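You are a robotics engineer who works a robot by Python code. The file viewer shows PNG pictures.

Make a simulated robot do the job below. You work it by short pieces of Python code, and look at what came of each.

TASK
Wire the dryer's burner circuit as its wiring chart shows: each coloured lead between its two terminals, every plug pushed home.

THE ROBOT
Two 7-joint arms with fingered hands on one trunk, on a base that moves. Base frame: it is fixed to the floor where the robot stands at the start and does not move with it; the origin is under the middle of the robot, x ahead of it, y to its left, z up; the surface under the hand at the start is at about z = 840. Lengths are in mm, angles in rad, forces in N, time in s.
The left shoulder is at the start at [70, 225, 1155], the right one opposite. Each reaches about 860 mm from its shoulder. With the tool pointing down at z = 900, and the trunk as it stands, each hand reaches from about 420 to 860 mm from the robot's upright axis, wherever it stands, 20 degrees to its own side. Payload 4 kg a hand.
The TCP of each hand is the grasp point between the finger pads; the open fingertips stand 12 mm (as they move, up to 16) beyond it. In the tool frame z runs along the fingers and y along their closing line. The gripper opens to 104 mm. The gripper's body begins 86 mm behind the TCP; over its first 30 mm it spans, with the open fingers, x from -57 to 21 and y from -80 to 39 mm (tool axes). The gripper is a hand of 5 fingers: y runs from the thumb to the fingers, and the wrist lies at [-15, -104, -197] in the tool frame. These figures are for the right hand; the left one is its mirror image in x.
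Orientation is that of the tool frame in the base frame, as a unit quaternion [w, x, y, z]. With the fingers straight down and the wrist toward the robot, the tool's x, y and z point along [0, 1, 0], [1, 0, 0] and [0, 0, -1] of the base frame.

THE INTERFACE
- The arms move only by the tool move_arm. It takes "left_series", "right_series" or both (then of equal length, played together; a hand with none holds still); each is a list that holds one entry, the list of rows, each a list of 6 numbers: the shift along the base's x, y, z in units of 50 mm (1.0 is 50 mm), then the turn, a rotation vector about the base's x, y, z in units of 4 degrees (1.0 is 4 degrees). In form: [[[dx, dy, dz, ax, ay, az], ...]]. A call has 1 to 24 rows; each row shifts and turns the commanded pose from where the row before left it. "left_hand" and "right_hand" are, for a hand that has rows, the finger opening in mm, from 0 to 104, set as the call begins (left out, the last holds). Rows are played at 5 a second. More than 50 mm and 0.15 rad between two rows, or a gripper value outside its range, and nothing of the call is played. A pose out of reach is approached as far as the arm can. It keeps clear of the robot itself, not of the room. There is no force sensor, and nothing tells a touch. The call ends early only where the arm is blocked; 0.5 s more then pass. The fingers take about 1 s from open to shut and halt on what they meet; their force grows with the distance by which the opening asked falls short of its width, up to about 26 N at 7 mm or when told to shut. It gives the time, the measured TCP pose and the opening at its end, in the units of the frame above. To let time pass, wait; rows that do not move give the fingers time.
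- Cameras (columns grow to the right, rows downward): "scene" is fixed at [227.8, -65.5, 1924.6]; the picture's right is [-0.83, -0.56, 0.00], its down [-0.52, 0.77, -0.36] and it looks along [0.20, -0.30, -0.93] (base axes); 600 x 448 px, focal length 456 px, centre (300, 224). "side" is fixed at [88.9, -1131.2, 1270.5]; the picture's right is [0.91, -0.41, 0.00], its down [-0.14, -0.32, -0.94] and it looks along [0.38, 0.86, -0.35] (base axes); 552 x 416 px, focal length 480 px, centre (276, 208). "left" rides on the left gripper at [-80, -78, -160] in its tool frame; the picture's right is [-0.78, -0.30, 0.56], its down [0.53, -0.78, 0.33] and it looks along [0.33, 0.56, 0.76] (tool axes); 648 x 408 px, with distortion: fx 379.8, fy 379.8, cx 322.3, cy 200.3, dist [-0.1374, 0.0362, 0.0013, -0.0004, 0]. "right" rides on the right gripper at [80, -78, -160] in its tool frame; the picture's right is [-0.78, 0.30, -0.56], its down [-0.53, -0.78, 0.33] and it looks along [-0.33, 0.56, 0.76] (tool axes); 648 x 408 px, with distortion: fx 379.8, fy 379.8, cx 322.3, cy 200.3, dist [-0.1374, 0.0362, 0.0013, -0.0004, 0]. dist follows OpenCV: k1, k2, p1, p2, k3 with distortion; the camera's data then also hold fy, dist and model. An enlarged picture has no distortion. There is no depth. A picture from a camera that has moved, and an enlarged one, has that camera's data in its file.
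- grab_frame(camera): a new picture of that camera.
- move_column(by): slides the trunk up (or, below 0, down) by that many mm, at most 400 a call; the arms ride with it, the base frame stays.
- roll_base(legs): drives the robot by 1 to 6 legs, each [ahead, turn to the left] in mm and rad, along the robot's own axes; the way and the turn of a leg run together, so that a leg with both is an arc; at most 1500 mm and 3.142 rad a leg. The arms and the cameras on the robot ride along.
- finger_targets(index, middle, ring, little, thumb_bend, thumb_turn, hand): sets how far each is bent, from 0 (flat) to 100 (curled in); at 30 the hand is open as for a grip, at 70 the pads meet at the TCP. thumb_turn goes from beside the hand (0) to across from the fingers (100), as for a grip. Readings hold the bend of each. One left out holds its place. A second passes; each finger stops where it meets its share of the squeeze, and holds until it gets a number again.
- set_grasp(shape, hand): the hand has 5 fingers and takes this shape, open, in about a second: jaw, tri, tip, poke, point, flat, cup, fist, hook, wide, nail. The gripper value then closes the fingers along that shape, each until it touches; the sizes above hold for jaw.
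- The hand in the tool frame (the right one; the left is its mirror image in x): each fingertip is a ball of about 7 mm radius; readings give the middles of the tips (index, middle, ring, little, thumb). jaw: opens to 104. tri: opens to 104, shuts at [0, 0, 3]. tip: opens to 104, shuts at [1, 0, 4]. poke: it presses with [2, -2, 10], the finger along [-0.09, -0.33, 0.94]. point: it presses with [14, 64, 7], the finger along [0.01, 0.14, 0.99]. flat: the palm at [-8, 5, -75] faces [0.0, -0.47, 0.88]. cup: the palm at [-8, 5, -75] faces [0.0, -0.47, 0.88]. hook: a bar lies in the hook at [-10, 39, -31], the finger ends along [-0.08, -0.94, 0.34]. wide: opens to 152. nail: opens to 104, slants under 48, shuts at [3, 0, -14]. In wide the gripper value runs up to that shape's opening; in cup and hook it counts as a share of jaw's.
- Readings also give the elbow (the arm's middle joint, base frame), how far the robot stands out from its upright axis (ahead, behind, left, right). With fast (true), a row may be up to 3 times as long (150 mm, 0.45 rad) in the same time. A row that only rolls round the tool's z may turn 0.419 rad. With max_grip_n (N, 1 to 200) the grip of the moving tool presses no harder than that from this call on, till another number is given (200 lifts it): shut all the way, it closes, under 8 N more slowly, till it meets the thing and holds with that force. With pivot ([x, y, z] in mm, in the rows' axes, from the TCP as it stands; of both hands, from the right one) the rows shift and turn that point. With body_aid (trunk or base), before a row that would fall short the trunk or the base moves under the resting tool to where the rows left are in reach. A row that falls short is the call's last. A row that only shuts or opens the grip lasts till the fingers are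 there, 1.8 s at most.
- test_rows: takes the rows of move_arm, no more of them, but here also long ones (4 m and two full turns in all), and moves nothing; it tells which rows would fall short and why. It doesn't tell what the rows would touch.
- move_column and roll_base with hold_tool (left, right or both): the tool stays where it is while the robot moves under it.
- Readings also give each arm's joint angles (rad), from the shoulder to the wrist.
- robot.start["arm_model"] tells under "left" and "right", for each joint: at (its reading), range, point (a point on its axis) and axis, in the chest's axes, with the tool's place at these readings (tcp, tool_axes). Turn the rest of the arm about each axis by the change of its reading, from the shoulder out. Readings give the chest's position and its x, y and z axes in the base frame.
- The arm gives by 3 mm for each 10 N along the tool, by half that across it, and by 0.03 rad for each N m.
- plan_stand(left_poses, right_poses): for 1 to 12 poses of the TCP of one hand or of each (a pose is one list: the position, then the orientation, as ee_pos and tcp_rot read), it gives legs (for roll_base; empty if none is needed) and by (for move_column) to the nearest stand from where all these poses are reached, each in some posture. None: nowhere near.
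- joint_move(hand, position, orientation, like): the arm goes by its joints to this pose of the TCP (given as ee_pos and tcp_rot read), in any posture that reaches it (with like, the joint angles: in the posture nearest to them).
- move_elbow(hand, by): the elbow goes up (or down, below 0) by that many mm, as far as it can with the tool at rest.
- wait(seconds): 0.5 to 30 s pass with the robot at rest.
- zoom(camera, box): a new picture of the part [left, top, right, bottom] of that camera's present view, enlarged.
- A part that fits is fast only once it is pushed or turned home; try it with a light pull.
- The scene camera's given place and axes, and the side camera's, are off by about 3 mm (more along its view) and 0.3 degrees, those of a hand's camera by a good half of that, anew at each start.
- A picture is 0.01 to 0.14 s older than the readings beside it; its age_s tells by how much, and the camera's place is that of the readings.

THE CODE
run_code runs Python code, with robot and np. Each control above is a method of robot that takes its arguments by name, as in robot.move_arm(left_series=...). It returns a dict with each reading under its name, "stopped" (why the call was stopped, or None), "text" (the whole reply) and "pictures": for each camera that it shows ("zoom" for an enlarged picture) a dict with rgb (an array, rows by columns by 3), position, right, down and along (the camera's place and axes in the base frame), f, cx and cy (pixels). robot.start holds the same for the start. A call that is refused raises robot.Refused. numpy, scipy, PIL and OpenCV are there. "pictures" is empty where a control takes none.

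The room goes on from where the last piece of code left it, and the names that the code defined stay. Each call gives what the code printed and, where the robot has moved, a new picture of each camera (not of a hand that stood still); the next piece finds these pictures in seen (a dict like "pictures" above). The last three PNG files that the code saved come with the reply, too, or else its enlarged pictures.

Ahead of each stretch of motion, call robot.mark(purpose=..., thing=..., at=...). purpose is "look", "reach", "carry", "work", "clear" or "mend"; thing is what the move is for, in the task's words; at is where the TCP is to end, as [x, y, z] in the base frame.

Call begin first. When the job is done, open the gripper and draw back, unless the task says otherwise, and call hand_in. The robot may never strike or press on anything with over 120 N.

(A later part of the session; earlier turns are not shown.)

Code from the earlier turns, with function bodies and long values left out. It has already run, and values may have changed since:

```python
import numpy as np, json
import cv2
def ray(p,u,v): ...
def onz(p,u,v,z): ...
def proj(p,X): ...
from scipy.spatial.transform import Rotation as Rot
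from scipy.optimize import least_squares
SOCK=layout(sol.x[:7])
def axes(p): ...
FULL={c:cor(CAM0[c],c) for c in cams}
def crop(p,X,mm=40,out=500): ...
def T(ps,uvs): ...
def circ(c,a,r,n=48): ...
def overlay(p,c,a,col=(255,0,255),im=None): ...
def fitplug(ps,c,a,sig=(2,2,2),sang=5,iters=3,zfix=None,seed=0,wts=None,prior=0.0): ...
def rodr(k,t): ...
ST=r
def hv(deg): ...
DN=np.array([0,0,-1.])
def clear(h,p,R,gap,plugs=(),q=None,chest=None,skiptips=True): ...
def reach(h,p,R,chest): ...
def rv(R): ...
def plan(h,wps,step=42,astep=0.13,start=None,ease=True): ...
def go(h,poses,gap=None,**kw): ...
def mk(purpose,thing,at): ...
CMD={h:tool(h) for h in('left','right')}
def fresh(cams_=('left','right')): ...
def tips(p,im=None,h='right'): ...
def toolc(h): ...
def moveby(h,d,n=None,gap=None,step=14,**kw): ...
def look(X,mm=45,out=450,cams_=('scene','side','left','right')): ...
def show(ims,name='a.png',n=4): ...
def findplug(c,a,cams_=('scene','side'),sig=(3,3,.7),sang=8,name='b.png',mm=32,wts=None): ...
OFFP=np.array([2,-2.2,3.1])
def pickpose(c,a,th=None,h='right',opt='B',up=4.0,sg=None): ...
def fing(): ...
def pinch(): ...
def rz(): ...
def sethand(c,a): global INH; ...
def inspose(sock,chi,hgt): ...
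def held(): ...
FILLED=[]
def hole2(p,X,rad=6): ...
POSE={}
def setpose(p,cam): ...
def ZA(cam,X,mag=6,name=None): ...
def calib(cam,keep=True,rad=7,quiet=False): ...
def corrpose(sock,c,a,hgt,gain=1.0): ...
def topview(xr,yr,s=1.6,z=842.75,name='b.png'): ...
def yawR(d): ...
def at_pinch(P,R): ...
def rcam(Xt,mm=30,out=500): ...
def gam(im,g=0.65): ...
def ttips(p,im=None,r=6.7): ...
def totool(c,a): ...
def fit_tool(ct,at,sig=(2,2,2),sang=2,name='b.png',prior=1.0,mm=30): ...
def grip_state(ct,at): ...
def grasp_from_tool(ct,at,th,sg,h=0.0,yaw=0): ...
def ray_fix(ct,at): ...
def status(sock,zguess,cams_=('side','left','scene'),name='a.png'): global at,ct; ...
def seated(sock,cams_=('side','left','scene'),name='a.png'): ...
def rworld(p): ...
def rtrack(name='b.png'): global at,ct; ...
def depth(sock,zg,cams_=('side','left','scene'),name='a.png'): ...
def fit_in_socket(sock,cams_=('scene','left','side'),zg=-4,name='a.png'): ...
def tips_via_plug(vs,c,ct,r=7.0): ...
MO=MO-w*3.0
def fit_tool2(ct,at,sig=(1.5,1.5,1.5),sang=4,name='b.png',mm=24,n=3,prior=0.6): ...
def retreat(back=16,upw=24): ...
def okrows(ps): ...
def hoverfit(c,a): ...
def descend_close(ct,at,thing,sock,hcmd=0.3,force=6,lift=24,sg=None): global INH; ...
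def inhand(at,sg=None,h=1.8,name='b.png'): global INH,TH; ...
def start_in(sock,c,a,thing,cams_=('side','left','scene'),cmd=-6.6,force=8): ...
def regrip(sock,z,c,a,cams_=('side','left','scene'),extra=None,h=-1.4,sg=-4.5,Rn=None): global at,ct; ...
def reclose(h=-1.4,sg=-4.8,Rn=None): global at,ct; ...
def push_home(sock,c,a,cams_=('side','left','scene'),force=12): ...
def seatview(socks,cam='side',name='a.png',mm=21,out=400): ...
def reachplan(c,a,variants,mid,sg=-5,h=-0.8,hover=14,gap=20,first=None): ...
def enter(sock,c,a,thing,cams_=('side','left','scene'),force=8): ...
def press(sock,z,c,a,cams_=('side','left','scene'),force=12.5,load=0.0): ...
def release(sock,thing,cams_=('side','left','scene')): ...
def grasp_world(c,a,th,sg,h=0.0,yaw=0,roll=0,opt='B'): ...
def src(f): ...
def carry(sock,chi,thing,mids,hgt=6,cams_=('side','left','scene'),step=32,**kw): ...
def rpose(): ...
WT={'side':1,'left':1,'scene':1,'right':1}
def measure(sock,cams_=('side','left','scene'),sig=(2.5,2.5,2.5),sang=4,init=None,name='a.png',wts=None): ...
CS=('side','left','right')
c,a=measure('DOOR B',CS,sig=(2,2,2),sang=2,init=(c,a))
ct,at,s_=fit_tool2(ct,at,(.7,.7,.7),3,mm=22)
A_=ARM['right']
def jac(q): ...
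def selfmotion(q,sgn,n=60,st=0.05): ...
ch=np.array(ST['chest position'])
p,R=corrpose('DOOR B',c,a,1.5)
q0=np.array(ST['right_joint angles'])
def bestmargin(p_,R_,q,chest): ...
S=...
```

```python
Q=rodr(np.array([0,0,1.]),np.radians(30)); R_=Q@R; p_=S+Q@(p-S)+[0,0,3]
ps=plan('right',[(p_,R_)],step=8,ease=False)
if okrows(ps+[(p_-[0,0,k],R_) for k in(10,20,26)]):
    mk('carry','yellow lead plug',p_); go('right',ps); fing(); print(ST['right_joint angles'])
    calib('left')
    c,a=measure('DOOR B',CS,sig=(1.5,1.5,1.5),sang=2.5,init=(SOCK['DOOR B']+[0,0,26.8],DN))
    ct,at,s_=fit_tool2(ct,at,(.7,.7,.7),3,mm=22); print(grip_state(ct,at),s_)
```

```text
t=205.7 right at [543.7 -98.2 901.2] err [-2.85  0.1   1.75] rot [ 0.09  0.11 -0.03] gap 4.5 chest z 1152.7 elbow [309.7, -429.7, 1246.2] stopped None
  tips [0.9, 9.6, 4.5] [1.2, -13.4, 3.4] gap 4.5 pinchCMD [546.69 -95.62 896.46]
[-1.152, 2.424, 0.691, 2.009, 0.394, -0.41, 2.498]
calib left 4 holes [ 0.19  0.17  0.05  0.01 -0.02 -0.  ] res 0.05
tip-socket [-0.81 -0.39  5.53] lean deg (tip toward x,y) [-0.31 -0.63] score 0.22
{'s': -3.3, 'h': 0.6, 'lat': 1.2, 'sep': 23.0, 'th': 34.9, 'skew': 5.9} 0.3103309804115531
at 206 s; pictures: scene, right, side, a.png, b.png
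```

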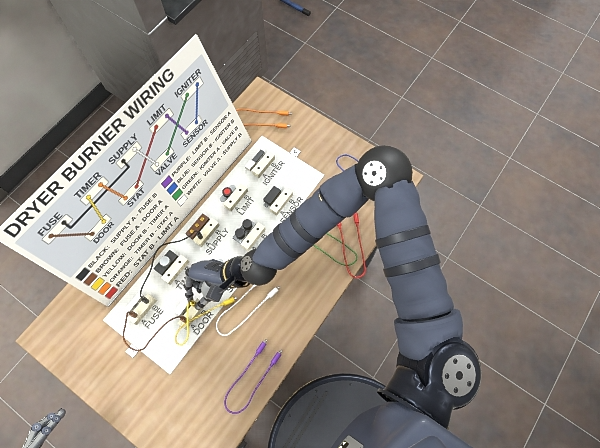

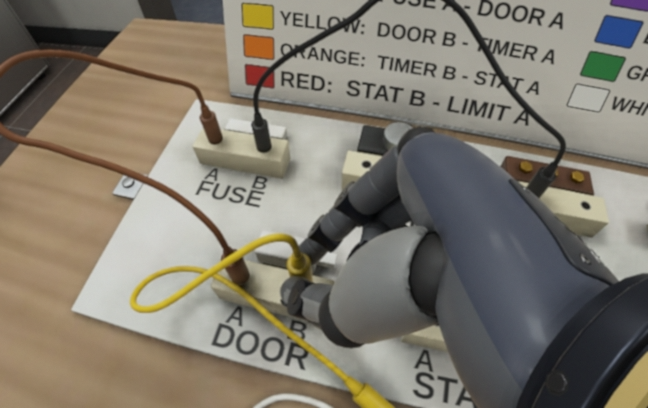

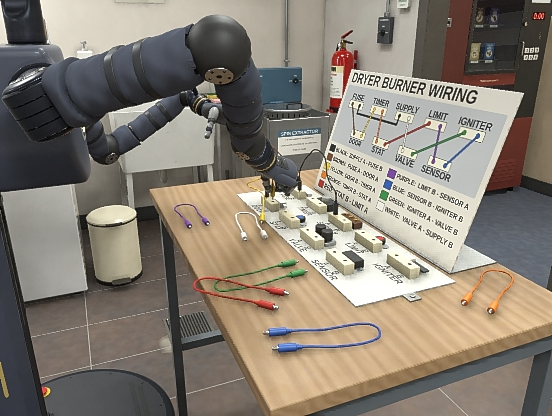

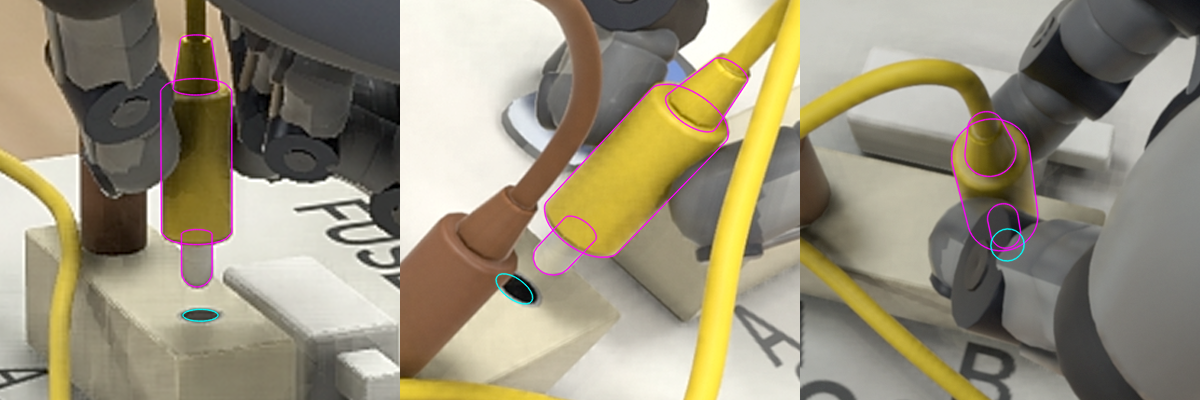

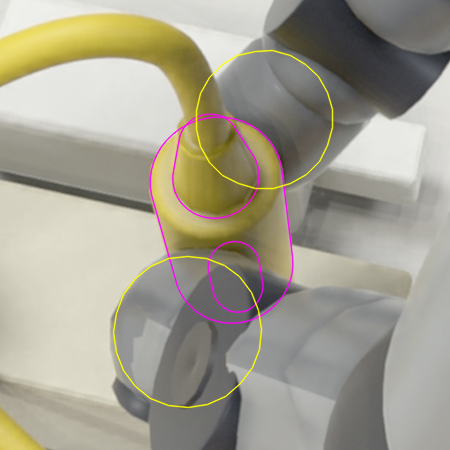

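```python
WT['side']=1; CS=('side','left')
c,a=measure('DOOR B',CS,sig=(1,1,1),sang=2,init=(c,a))
r_=start_in('DOOR B',c,a,'yellow lead plug',CS)
```

```text
tip-socket [-0.83 -0.73  5.41] lean deg (tip toward x,y) [-0.29 -1.15] score 0.35
t=206.6 right at [546.4 -97.7 894.8] err [-0.84  0.42  2.8 ] rot [ 0.33  0.35 -0.05] gap 6.0 chest z 1152.8 elbow [316.9, -429.3, 1242.4] stopped None
tip-socket [-0.1  -0.49 -0.73] lean deg (tip toward x,y) [-1.27 -1.22] score 0.29
t=207.5 right at [545.  -99.6 889.8] err [-1.85 -1.3   2.4 ] rot [ 0.32  0.19 -0.11] gap 8.3 chest z 1153.8 elbow [314.7, -427.0, 1248.4] stopped None
  tips [1.0, 8.7, 3.7] [-0.4, -13.5, 3.4] gap 8.3 pinchCMD [547.   -95.56 884.46]
tip-socket [-0.52 -1.08 -2.2 ] lean deg (tip toward x,y) [-0.95  1.94] score 0.25
  in-hand shift [-0.3   0.01 -0.14] turn 2.2 th 35.8 score 0.22
at 207 s; pictures: scene, right, side, a.png, b.png
```

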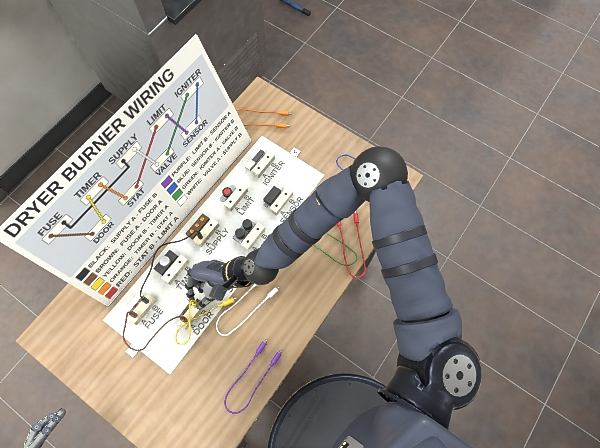

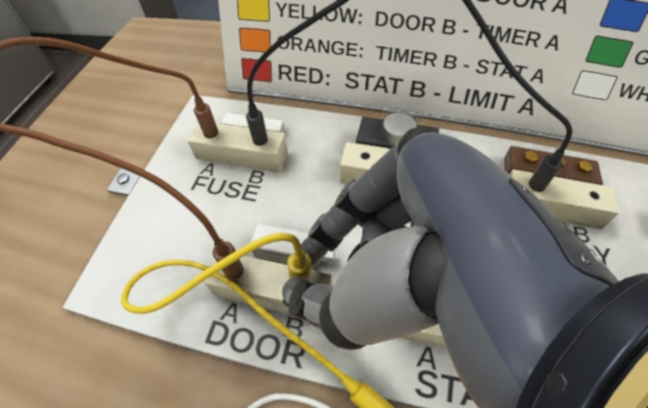

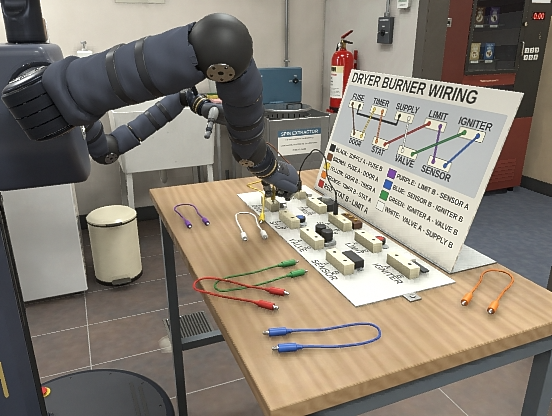

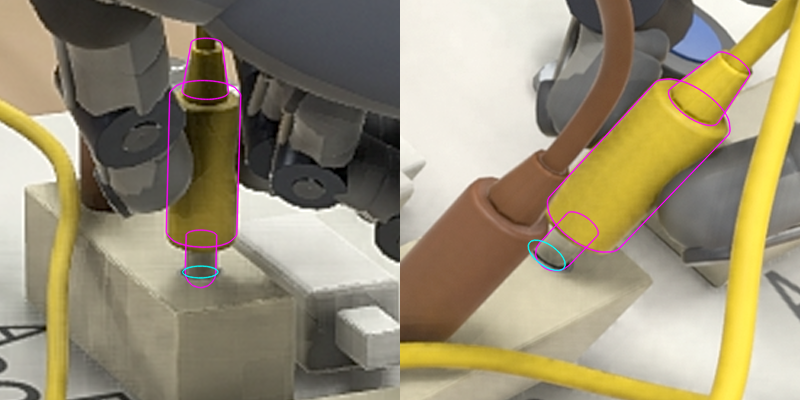

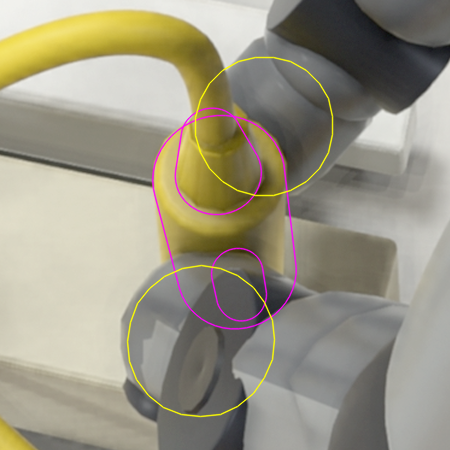

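```python
calib('left',False)
ims=[]
for cam in('side','left'):
    for z0 in(-2.2,-3.5):
        vs=look(SOCK['DOOR B']+[0,0,14],26,500,(cam,))
        c_,a_,s_=fitplug(vs,SOCK['DOOR B']+[0,0,22.3+z0],DN,(.3,.3,1.5),1.5,prior=0.5); print(cam,z0,c_+a_*22.3-SOCK['DOOR B'],np.degrees(a_[:2]),round(s_,2))
    ims.append(overlay(vs[0],c_,a_,im=gam(vs[0]['rgb'],.6)))
show(ims,'a.png')
```

```text
calib left 5 holes [-0.95 -0.71 -2.46  0.15  0.34  0.04] res 0.1
side -2.2 [ 0.02  0.23 -3.86] [-1.3   1.14] 0.24
side -3.5 [-0.    0.18 -3.89] [-1.39  1.03] 0.24
left -2.2 [-0.92 -0.5  -1.3 ] [ 0.07 -0.8 ] 0.3
left -3.5 [-0.92 -0.75 -1.29] [-0.03 -1.3 ] 0.3
at 207 s; pictures: a.png
```

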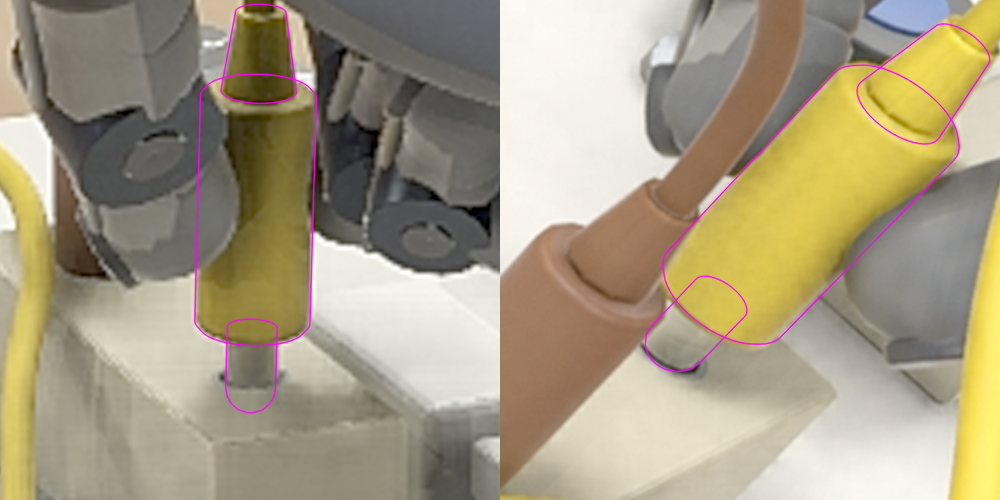

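```python
vs=look(SOCK['DOOR B']+[0,0,5],11,600,('side','left'))
ims=[]
for p in vs:
    im=gam(p['rgb'],.7)
    for zz,rr,col in((0,3,(0,255,255)),(5.7,6,(255,0,255)),(7.8,6,(255,0,0))):
        for e in np.round((proj(p,circ(SOCK['DOOR B']+[0,0,zz],DN,rr,30))-.5)*16).astype(np.int32): cv2.circle(im,tuple(int(x) for x in e),20,col,-1,cv2.LINE_AA,4)
    ims.append(im); w=SOCK['DOOR B']-p['position']; print(p['position'],w/np.linalg.norm(w))
show(ims,'a.png')
```

```text
[   89.23 -1130.13  1268.95] [ 0.38  0.86 -0.34]
[ 471.01  335.33 1128.56] [ 0.14 -0.84 -0.52]
at 207 s; pictures: a.png
```

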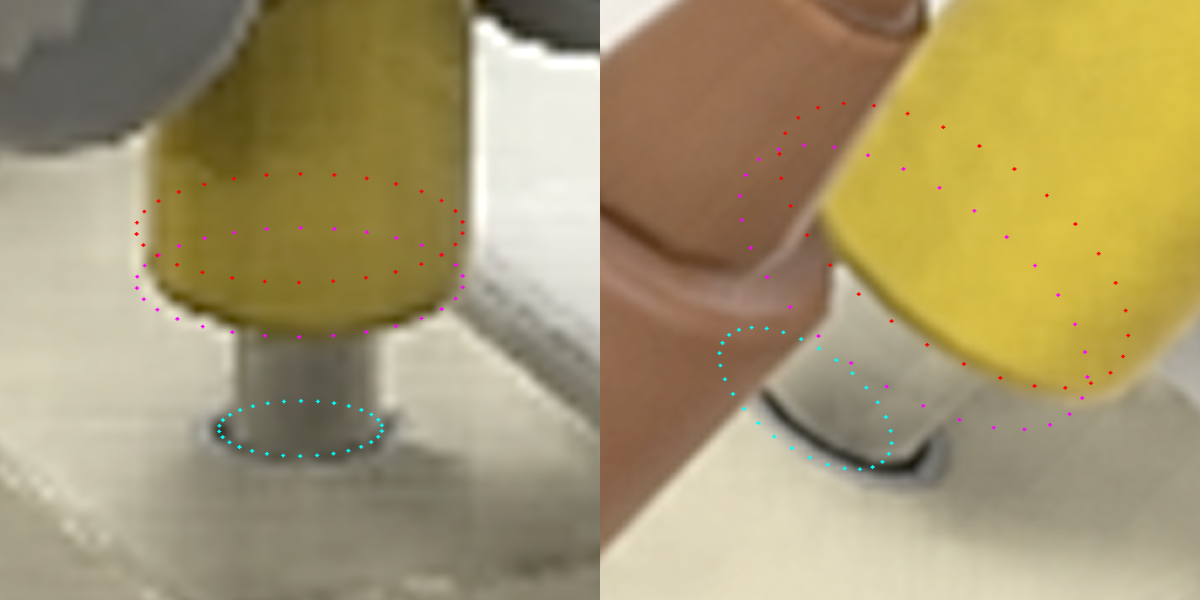

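```python
_calib=calib
def calib(cam,keep=True,rad=7,quiet=False):
    add=[k for k in SKIP if k not in FILLED]; FILLED.extend(add)
    try: _calib(cam,keep,rad,quiet)
    finally:
        for k in add: FILLED.remove(k)
SKIP=['DOOR B']; calib('left',False)
z,c,a=depth('DOOR B',-3.3,CS)
z=-3.2
c,a,s_=regrip('DOOR B',z,c,np.array([-0.02,0.02,-1.]),CS)
```

```text
calib left 5 holes [-0.79 -0.83 -2.67  0.14  0.33  0.02] res 0.11
tip-socket [-0.89 -1.88 -2.76] lean deg (tip toward x,y) [-0.86  2.04] score 0.26
t=208.2 right at [545.2 -99.3 888.9] err [-1.35 -1.3   2.82] rot [ 0.29  0.17 -0.03] gap 7.1 chest z 1153.9 elbow [316.5, -425.0, 1243.1] stopped None
t=209.6 right at [544.6 -98.9 888.4] err [-1.95 -0.9   2.32] rot [ 0.4   0.27 -0.08] gap 18.6 chest z 1153.9 elbow [318.6, -424.4, 1242.1] stopped None
tip-socket [-1.15 -2.77 -3.18] lean deg (tip toward x,y) [-0.88 -1.06] score 0.32
loose {'s': -0.6, 'h': 2.0, 'lat': -0.9, 'sep': 33.1, 'th': 36.1, 'skew': 1.3} 0.33
at 210 s; pictures: scene, right, side, a.png, b.png
```

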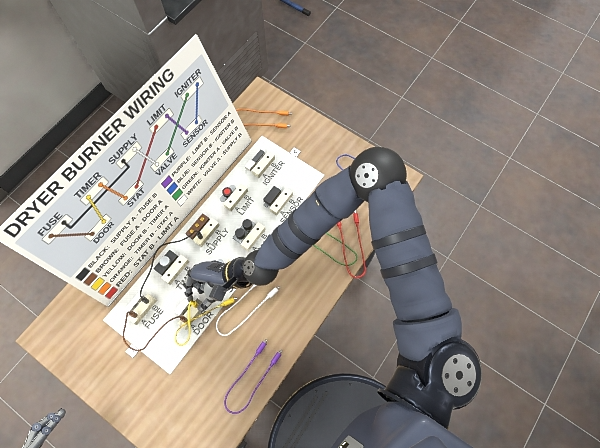

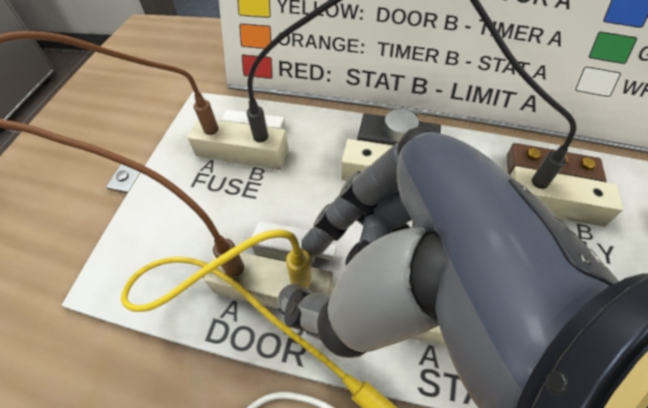

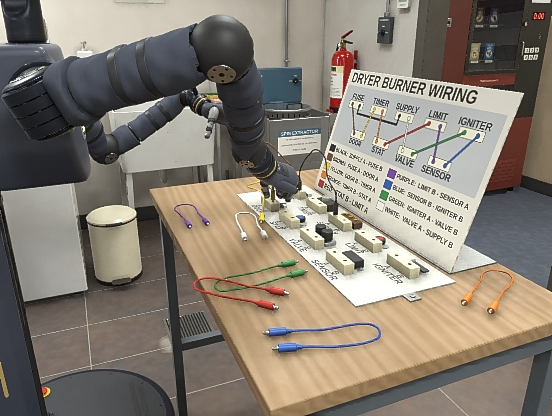

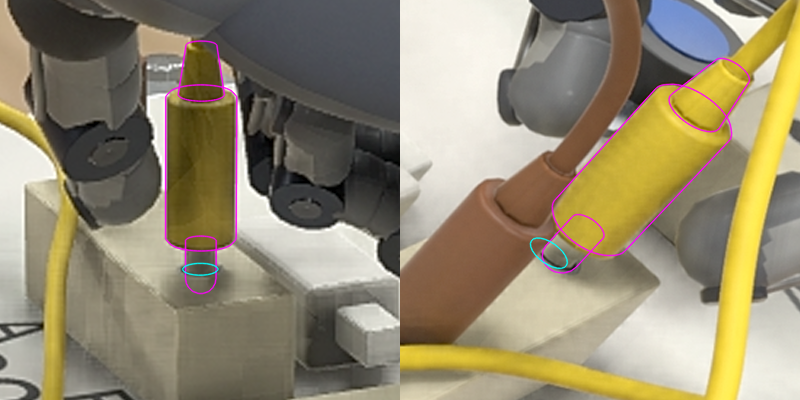

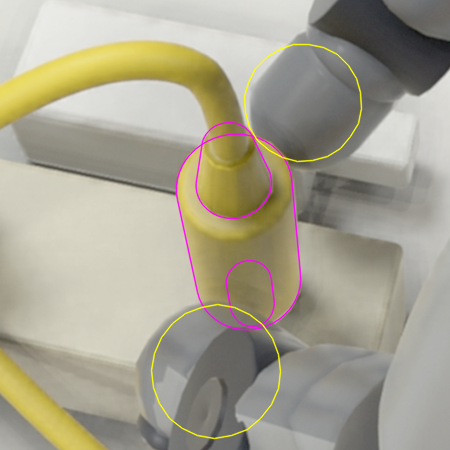

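```python
def calib(cam,keep=True,rad=7,quiet=False,plugs=True):
    fresh([cam])
    if not keep: POSE.pop(cam,None)
    f=setpose(FULL[cam],cam); obs=[]
    def vis(X):
        w=X-f['position']; d=w@f['along']
        if d<50 or d/np.linalg.norm(w)<0.7: return 0
        u,v=proj(f,X); return d if(0<u<648 and 0<v<408) else 0
    for n in ['FUSE','TIMER','SUPPLY','LIMIT','IGNITER','DOOR','STAT','VALVE','SENSOR']:
        ks=[n+t for t in(' A',' B') if n+t not in FILLED and n+t not in SKIP]
        if not ks: continue
        X=np.mean([SOCK[k] for k in ks],0); d=vis(X)
        if not d: continue
        p=ZA(cam,X,float(np.clip(408*d/380/75,1.5,6)))
        for k in ks:
            b=hole2(p,SOCK[k],rad)
            if b: obs.append((SOCK[k],axes(p).T@ray(p,b[1],b[2])[1],0.1,k))
    if plugs and cam=='left':
        for k in FILLED[:8]:
            X=SOCK[k]+[0,0,12.75]; d=vis(X)
            if not d: continue
            p=crop(ZA(cam,X,float(np.clip(408*d/380/65,1.5,6))),X,28,300)
            c_,a_,s_=fitplug([p],X,DN,(1.5,0.01,1.5),0.5,iters=2)
            if s_>0.24: w=c_-p['position']; obs.append((X,axes(p).T@w/np.linalg.norm(w),0.25,k+'*'))
    o0,A0=f['position'],axes(f); known=cam in POSE
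    def rs(e):
        A=Rot.from_rotvec(np.radians(e[3:])).as_matrix()@A0
        return np.concatenate([e[:3]/(1 if known else 3),e[3:]/(0.15 if known else 0.5)]+[np.cross(X-o0-e[:3],A@d)/sg for X,d,sg,k in obs])
    s=least_squares(rs,np.zeros(6),loss='cauchy',f_scale=2); e=s.x
    POSE[cam]=(o0+e[:3],Rot.from_rotvec(np.radians(e[3:])).as_matrix()@A0)
    if not quiet: print('calib',cam,e,{o[3]:round(float(np.linalg.norm(s.fun[6+3*i:9+3*i])*o[2]),1) for i,o in enumerate(obs)})
calib('left',False)
z,c,a=depth('DOOR B',-3.5,CS)
```

```text
calib left [-0.36 -2.72 -6.28  0.01 -0.04 -0.09] {'TIMER A': 0.1, 'TIMER B': 0.1, 'SUPPLY B': 0.1, 'LIMIT A': 0.1, 'IGNITER A': 0.0, 'IGNITER B': 0.1, 'STAT A': 0.1, 'FUSE A*': 2.4, 'DOOR A*': 0.9, 'SUPPLY A*': 1.5, 'FUSE B*': 3.7}
tip-socket [-0.35 -0.98 -3.53] lean deg (tip toward x,y) [-0.59 -0.02] score 0.31
at 210 s; pictures: a.png
```

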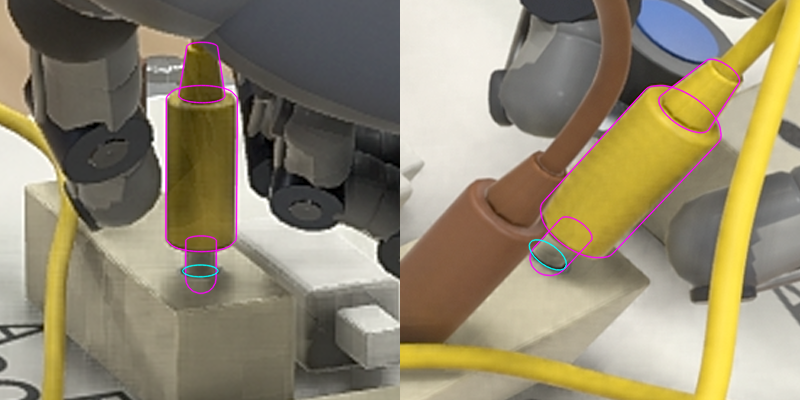

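```python
# plug's place along the tool from the known geometry
p,R=CMD['right']; c_t=R.T@(c+OFFP-p); print('from world',grip_state(c_t,R.T@a))
w=(ct-MO)/np.linalg.norm(ct-MO); ct=ct+w*np.clip((c_t-ct)@w,-1.5,1.5)*0.6; print(grip_state(ct,at))
mk('work','yellow lead plug',p-[0,0,6])
g=reclose(-0.6,-4.6); print(g)
if -1.7<g['h']<0.1 and g['sep']>21:
    z,c,a=depth('DOOR B',-3.5,CS)
    print(okrows([(CMD['right'][0]-[0,0,k],CMD['right'][1]) for k in(6,12,17)]))
```

```text
from world {'s': 1.8, 'h': -0.9, 'lat': -1.2, 'sep': 33.1, 'th': 37.4, 'skew': 1.0}
{'s': 0.2, 'h': 1.8, 'lat': -1.3, 'sep': 33.1, 'th': 36.1, 'skew': 1.3}
t=210.3 right at [544.7 -95.9 893.1] err [-1.56  0.13  2.34] rot [ 0.4   0.27 -0.08] gap 19.2 chest z 1153.9 elbow [318.4, -423.4, 1250.7] stopped None
astride {'s': -4.5, 'h': -1.5, 'lat': -0.5, 'sep': 33.1, 'th': 35.8, 'skew': 1.5} 0.33
t=210.9 right at [544.9 -96.4 893.2] err [-1.28  0.52  2.46] rot [ 0.33  0.35 -0.05] gap 19.2 chest z 1153.3 elbow [314.0, -429.1, 1242.4] stopped None
t=212.4 right at [544.9 -96.3 893.3] err [-1.28  0.62  2.56] rot [ 0.33  0.35 -0.05] gap 7.0 chest z 1153.3 elbow [314.0, -429.1, 1242.4] stopped None
held {'s': -6.0, 'h': -2.6, 'lat': 0.2, 'sep': 22.1, 'th': 34.6, 'skew': 2.7} 0.23
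{'s': -6.0, 'h': -2.6, 'lat': 0.2, 'sep': 22.1, 'th': 34.6, 'skew': 2.7}
at 212 s; pictures: scene, right, side, b.png
```

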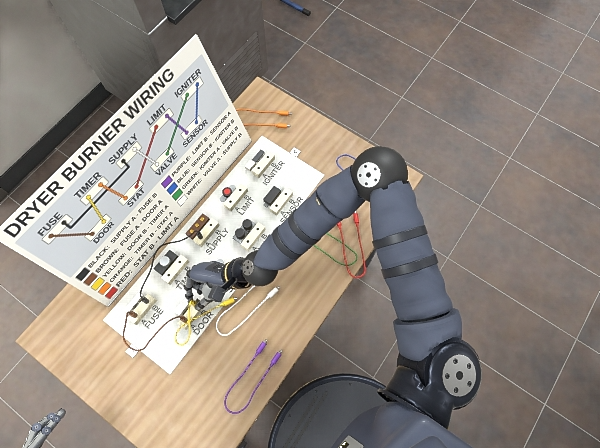

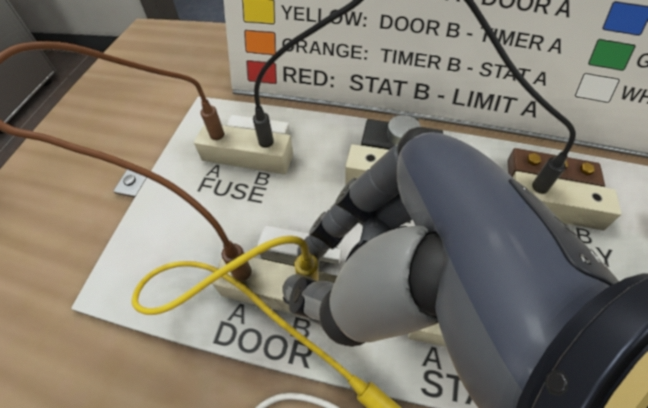

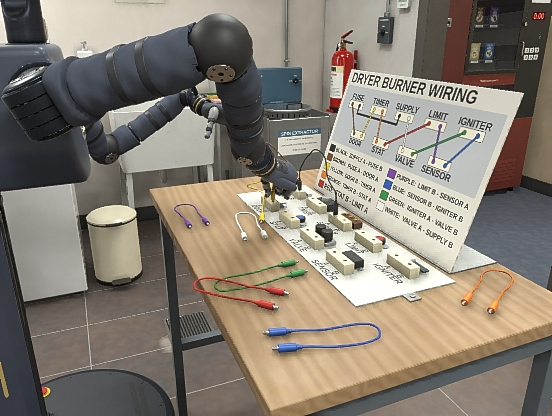

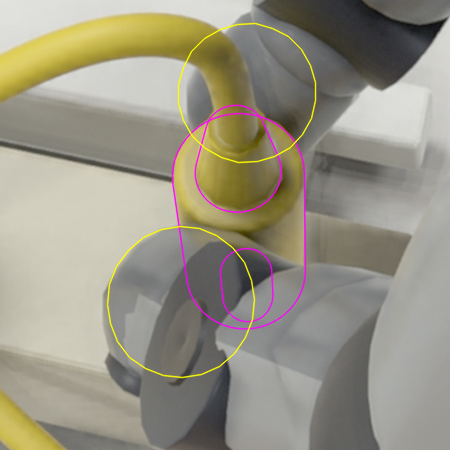

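```python
p,R=CMD['right']; aw=R@at; dw=np.cross(R[:,1],aw); dw*=np.sign(dw@R[:,2])/np.linalg.norm(dw)
mk('mend','yellow lead plug',p-dw*2)
go('right',[(p,R),(p-dw*2.0-[0,0,0.8],R)],gap=17)
c1,a1,s_=fit_tool2(ct+R.T@(dw*2+[0,0,.8]),at,(1,1,1),1,'a.png',n=2); g=grip_state(c1,a1); print('astride',g,round(s_,2))
if -0.9<g['h']<0.9:
    mk('work','yellow lead plug',p-[0,0,10])
    moveby('right',[0,0,0],2,gap=0,max_grip_n=6); ct,at=inhand(a1,-5,-0.6)
```

```text
t=213.9 right at [ 542.8 -100.   892.9] err [-3.21 -1.09  3.06] rot [ 0.33  0.35 -0.05] gap 15.0 chest z 1153.3 elbow [317.6, -429.5, 1242.3] stopped None
astride {'s': -3.5, 'h': 0.4, 'lat': 1.0, 'sep': 33.1, 'th': 34.9, 'skew': 2.2} 0.33
t=215.2 right at [542.9 -99.8 892.6] err [-3.11 -0.89  2.76] rot [ 0.33  0.35 -0.05] gap 5.6 chest z 1153.3 elbow [317.6, -429.5, 1242.3] stopped None
held {'s': -3.4, 'h': 0.5, 'lat': 0.7, 'sep': 22.5, 'th': 35.4, 'skew': 6.7} 0.32
at 215 s; pictures: scene, side, a.png, b.png
```

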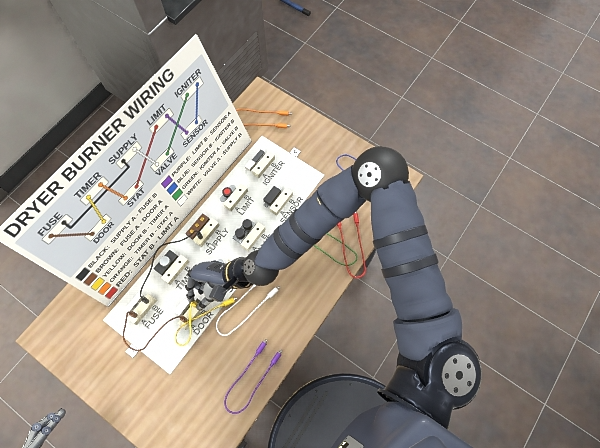

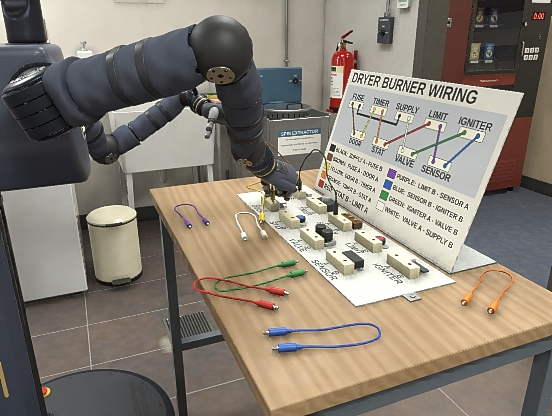

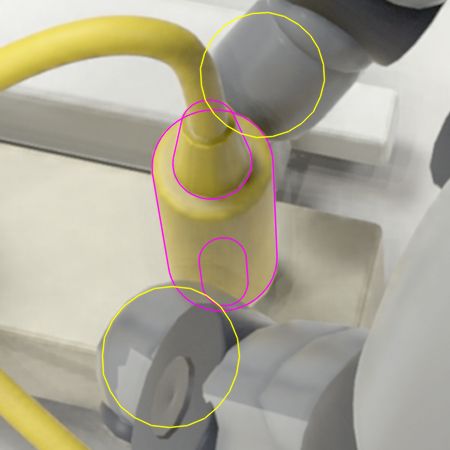

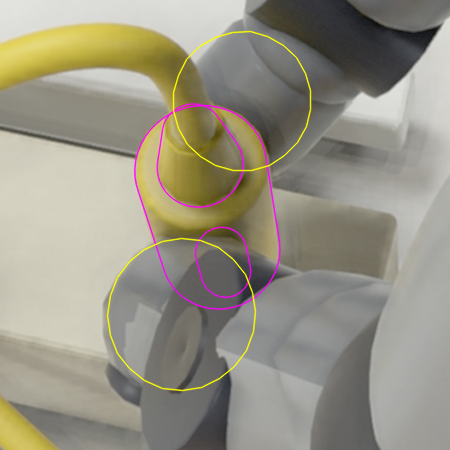

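```python
z,c,a=depth('DOOR B',-3.5,CS)
p,R=CMD['right']; print(okrows([(p-[0,0,k],R) for k in(6,12,17)]))
zz=press('DOOR B',z,c,a+np.r_[dw[:2]*0.03,0],CS)
```

```text
tip-socket [-0.04 -0.17 -3.47] lean deg (tip toward x,y) [3.16 1.18] score 0.27
True
t=216.3 right at [545.6 -97.1 888.9] err [-1.74  0.65  6.64] rot [ 0.46 -0.17 -0.06] gap 4.7 chest z 1156.5 elbow [323.0, -420.2, 1248.0] stopped None
tip-socket [ 0.25  0.41 -7.81] lean deg (tip toward x,y) [-1.91 -3.08] score 0.14
  in-hand shift [0.74 0.6  0.07] turn 1.8 th 37.1 score 0.21
  overtravel 1.5 sep 20.2 dx -0.6
t=217.2 right at [545.2 -98.1 883.6] err [-1.6   0.51  6.34] rot [ 0.54 -0.1  -0.03] gap 4.6 chest z 1154.0 elbow [322.9, -415.0, 1248.9] stopped None
tip-socket [ 0.19  1.   -8.  ] lean deg (tip toward x,y) [-3.37  0.89] score 0.13
  in-hand shift [0.98 0.75 0.1 ] turn 2.3 th 36.4 score 0.3
  overtravel 6.5 sep 20.1 dx -0.8
t=217.7 right at [545.  -97.4 883.2] err [-0.86  0.96  8.44] rot [ 0.48 -0.3  -0.19] gap 5.0 chest z 1154.5 elbow [323.7, -411.8, 1250.2] stopped None
tip-socket [ 0.32  1.64 -9.56] lean deg (tip toward x,y) [-2.64 -0.85] score 0.17
  in-hand shift [-0.26 -0.28  0.01] turn 0.3 th 36.4 score 0.3
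  overtravel 9.0 sep 21.5 dx 0.3
t=218.6 right at [543.6 -98.4 885.1] err [-2.26 -0.04 -0.36] rot [ 0.25  0.27 -0.08] gap 4.3 chest z 1157.0 elbow [323.2, -418.7, 1251.7] stopped None
  tips [1.4, 8.8, 3.7] [-1.3, -11.5, 3.5] gap 4.3 pinchCMD [546.01 -95.63 882.52]
tip-socket [-0.55 -0.96 -9.31] lean deg (tip toward x,y) [ 2.51 -1.04] score 0.21
after pull -9.31
at 219 s; pictures: scene, right, side, b.png, a.png
```

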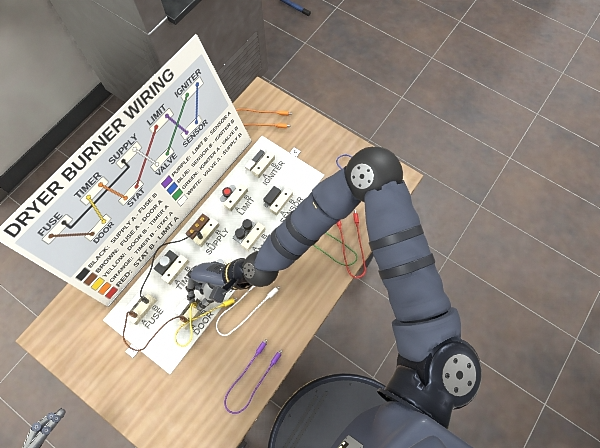

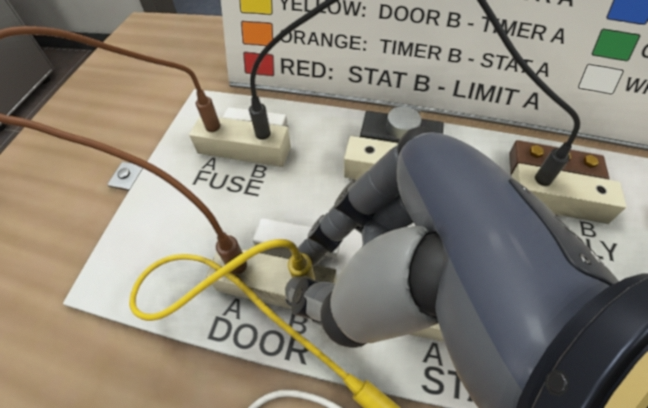

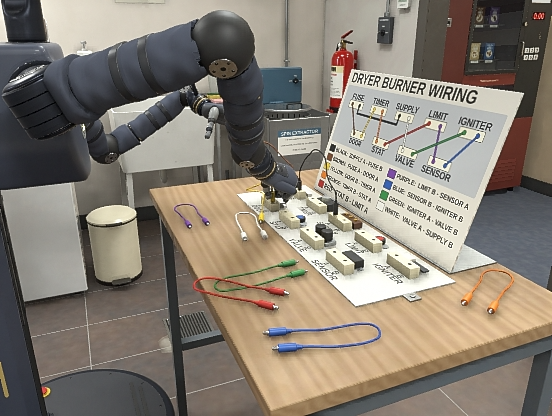

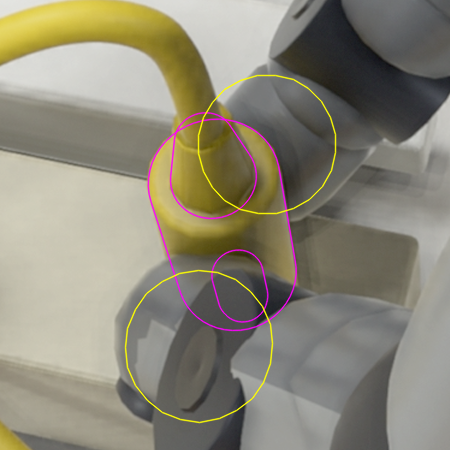

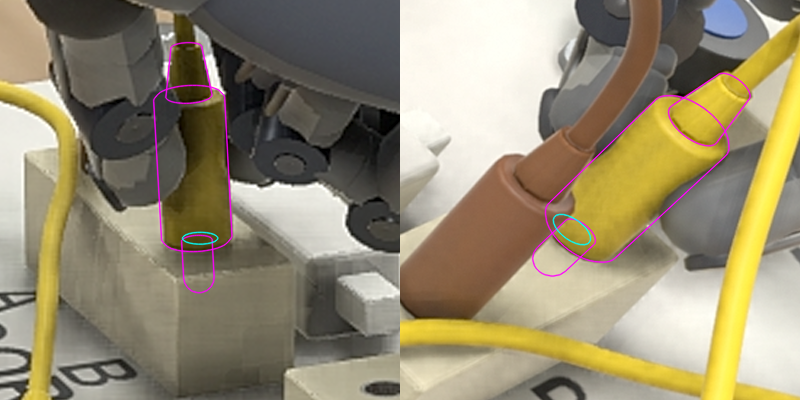

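```python
z=release('DOOR B','yellow lead plug',CS); print(z,FILLED)
show(seatview(['DOOR B'],'side',mm=18,out=500)+seatview(['DOOR B'],'left',mm=18,out=500),'b.png')
```

```text
t=220.4 right at [542.6 -98.2 888.6] err [-3.26  0.16  3.14] rot [ 0.32  0.19 -0.11] gap 22.5 chest z 1157.1 elbow [321.7, -416.9, 1249.9] stopped None
tip-socket [ 0.03 -0.42 -9.4 ] lean deg (tip toward x,y) [ 2.48 -1.73] score 0.29
-9.40147322086716 ['FUSE A', 'DOOR A', 'SUPPLY A', 'FUSE B', 'DOOR B']
at 220 s; pictures: scene, right, side, a.png, b.png
```

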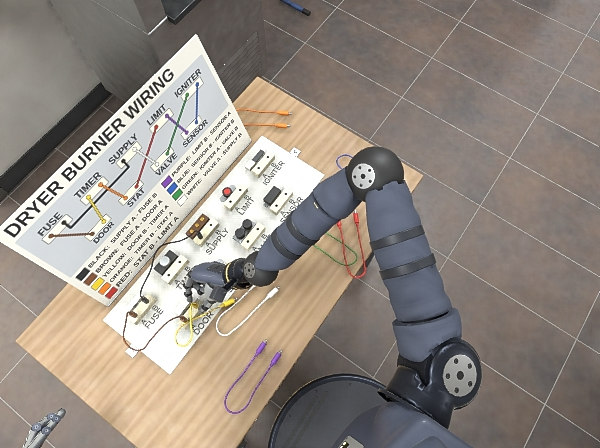

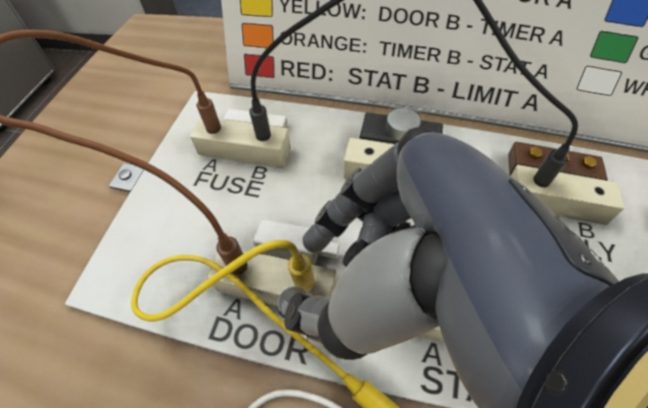

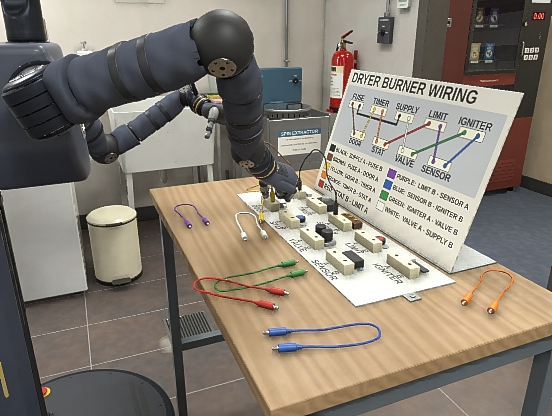

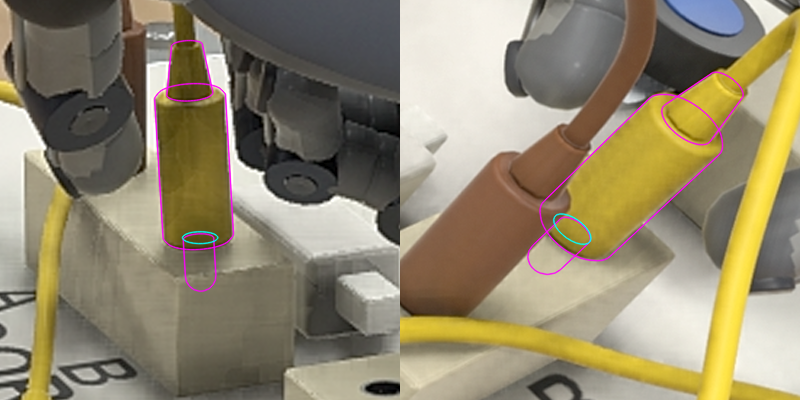

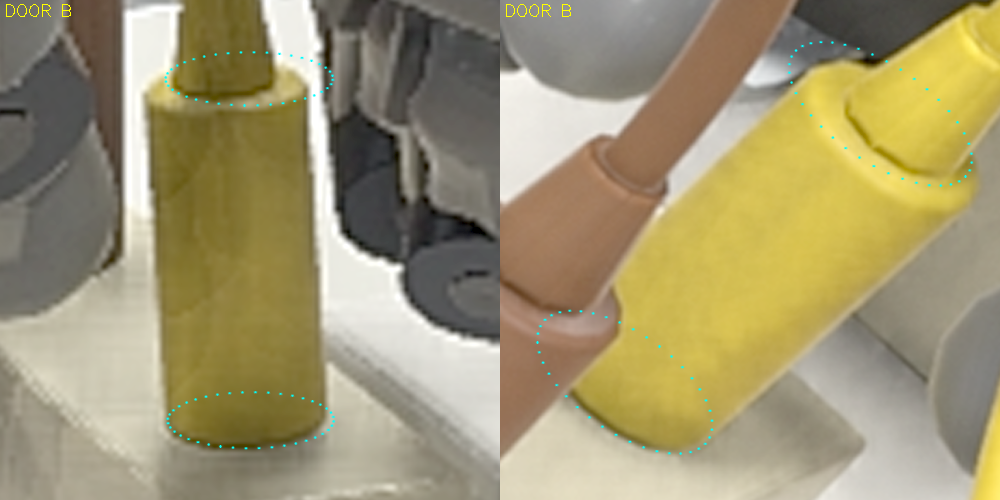

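```python
SKIP=[]
X=onz(FULL['scene'],229,301,843) if 'onz' in globals() else None; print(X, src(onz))
c,a=findplug(np.array(X),hv(-115),('scene','side','left'),sig=(5,5,1.5),sang=10,mm=45)
```

```text
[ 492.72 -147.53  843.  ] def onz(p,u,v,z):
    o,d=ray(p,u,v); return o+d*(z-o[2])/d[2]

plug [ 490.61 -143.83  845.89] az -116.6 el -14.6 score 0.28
at 220 s; pictures: b.png
```

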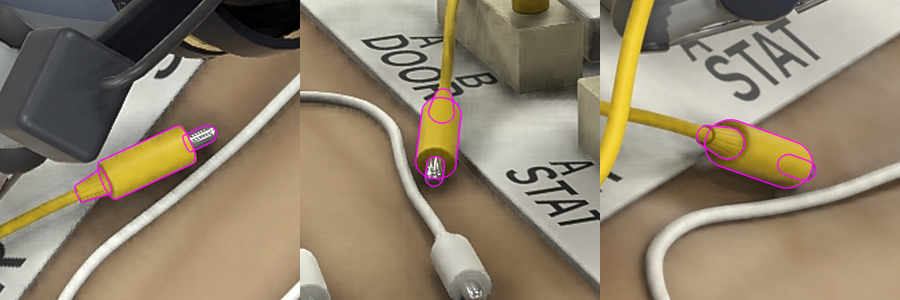

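```python
calib('right',False,quiet=True)
vs=look((520,-40,910),130,520,('scene','side','left','right')); RP=POSE.pop('right')
show([gam(p['rgb'],.7) for p in vs],'a.png',2)
```

```text
at 220 s; pictures: a.png
```

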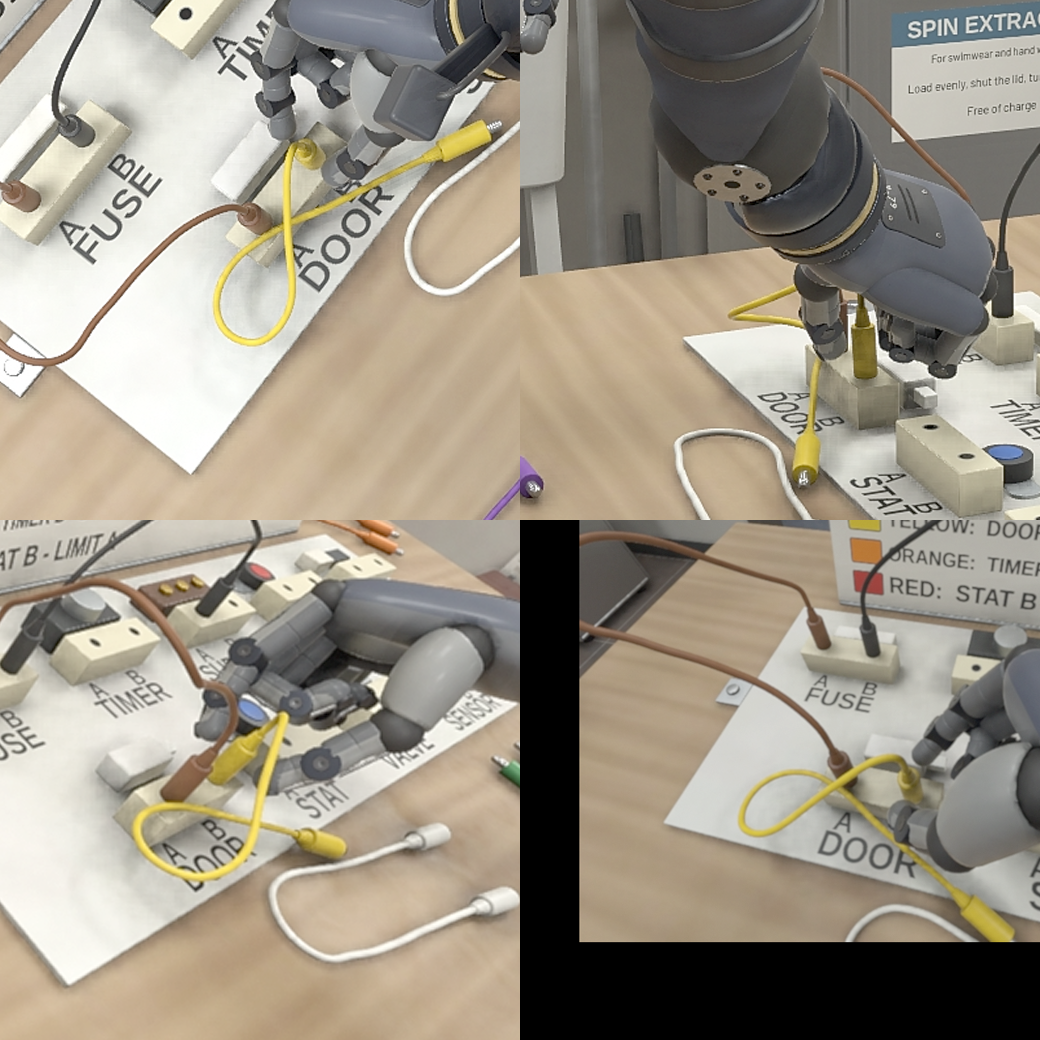

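```python
pts=[T([vs[0],vs[2]],[(250,343),(200,357)]),T([vs[0],vs[2]],[(216,300),(138,310)]),T([vs[0],vs[1]],[(262,341),(210,317)])]
print(pts)
ch2=np.array([0,0,1265.])
for th in(42,48):
  for yw in(10,18,26):
    for rl in(-14,-7,0.01,7):
        p1,R1=grasp_world(c,a,th,-6,h=-0.5,yaw=yw,roll=rl); b=reach('right',p1,R1,ch2)
        cl=clear('right',p1-OFFP,R1,20,FILLED); f=p1-OFFP+np.array([[1,17,3.8],[0,-17,2.5]])@R1.T
        print(th,yw,rl,None if b is None else round(b[0],2),cl['blocks'],cl['plugs'],'tipz',(f[:,2]-7-836.75).round(1),'cam',(p1+R1@[85,-86,-172]).round())
```

```text
[(array([506.64,  -5.88, 877.05]), [1.68, 1.68]), (array([537.77, -11.96, 866.5 ]), [0.28, 0.28]), (array([504.59,  -9.64, 873.17]), [0.61, 0.61])]
42 10 -14 0.19 (-1.4, 2) (-11.6, 15) tipz [-1.4  8.2] cam [475.  35. 968.]
42 10 -7 0.2 (2.3, 2) (-9.0, 2) tipz [0.7 6.3] cam [468.  39. 960.]
42 10 0.01 0.28 (5.7, 2) (-6.6, 2) tipz [2.8 4.4] cam [462.  44. 950.]
42 10 7 0.29 (8.3, 1) (-2.3, 2) tipz [4.9 2.6] cam [457.  48. 940.]
42 18 -14 0.22 (-6.8, 2) (-15.5, 2) tipz [-1.4  8.2] cam [451.  30. 968.]
42 18 -7 0.26 (-3.0, 2) (-11.5, 2) tipz [0.7 6.3] cam [443.  34. 960.]
42 18 0.01 0.35 (0.7, 2) (-6.2, 2) tipz [2.8 4.4] cam [436.  37. 950.]
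42 18 7 0.34 (4.4, 2) (-1.7, 2) tipz [4.9 2.6] cam [431.  41. 940.]
42 26 -14 0.25 (-9.7, 2) (-9.2, 2) tipz [-1.4  8.2] cam [428.  23. 968.]
42 26 -7 0.33 (-8.0, 2) (-6.1, 2) tipz [0.7 6.3] cam [419.  25. 960.]
42 26 0.01 0.4 (-3.9, 2) (-2.6, 2) tipz [2.8 4.4] cam [412.  28. 950.]
42 26 7 0.38 (0.8, 1) (1.5, 2) tipz [4.9 2.6] cam [406.  30. 940.]
48 10 -14 0.21 (3.5, 2) (-3.7, 15) tipz [-1.3  8.2] cam [477.  23. 985.]
48 10 -7 0.22 (6.4, 2) (-1.5, 2) tipz [0.7 6.3] cam [467.  28. 977.]
48 10 0.01 0.3 (8.3, 1) (0.9, 2) tipz [2.9 4.5] cam [458.  33. 967.]
48 10 7 0.32 (7.8, 1) (4.4, 2) tipz [5.  2.6] cam [451.  38. 956.]
48 18 -14 0.24 (-3.0, 2) (-9.8, 2) tipz [-1.3  8.2] cam [454.  19. 985.]
48 18 -7 0.27 (1.0, 2) (-6.4, 2) tipz [0.7 6.3] cam [444.  22. 977.]
48 18 0.01 0.37 (4.1, 2) (-1.6, 2) tipz [2.9 4.5] cam [435.  26. 967.]
48 18 7 0.37 (7.9, 2) (3.4, 2) tipz [5.  2.6] cam [427.  30. 956.]
48 26 -14 0.25 (-7.0, 2) (-10.3, 2) tipz [-1.3  8.2] cam [432.  11. 985.]
48 26 -7 0.34 (-4.9, 2) (-5.6, 2) tipz [0.7 6.3] cam [422.  14. 977.]
48 26 0.01 0.26 (-0.3, 2) (-0.5, 2) tipz [2.9 4.5] cam [412.  16. 967.]
48 26 7 0.31 (3.7, 1) (4.1, 2) tipz [5.  2.6] cam [404.  19. 956.]
at 220 s; pictures: none, as the robot has not moved
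```

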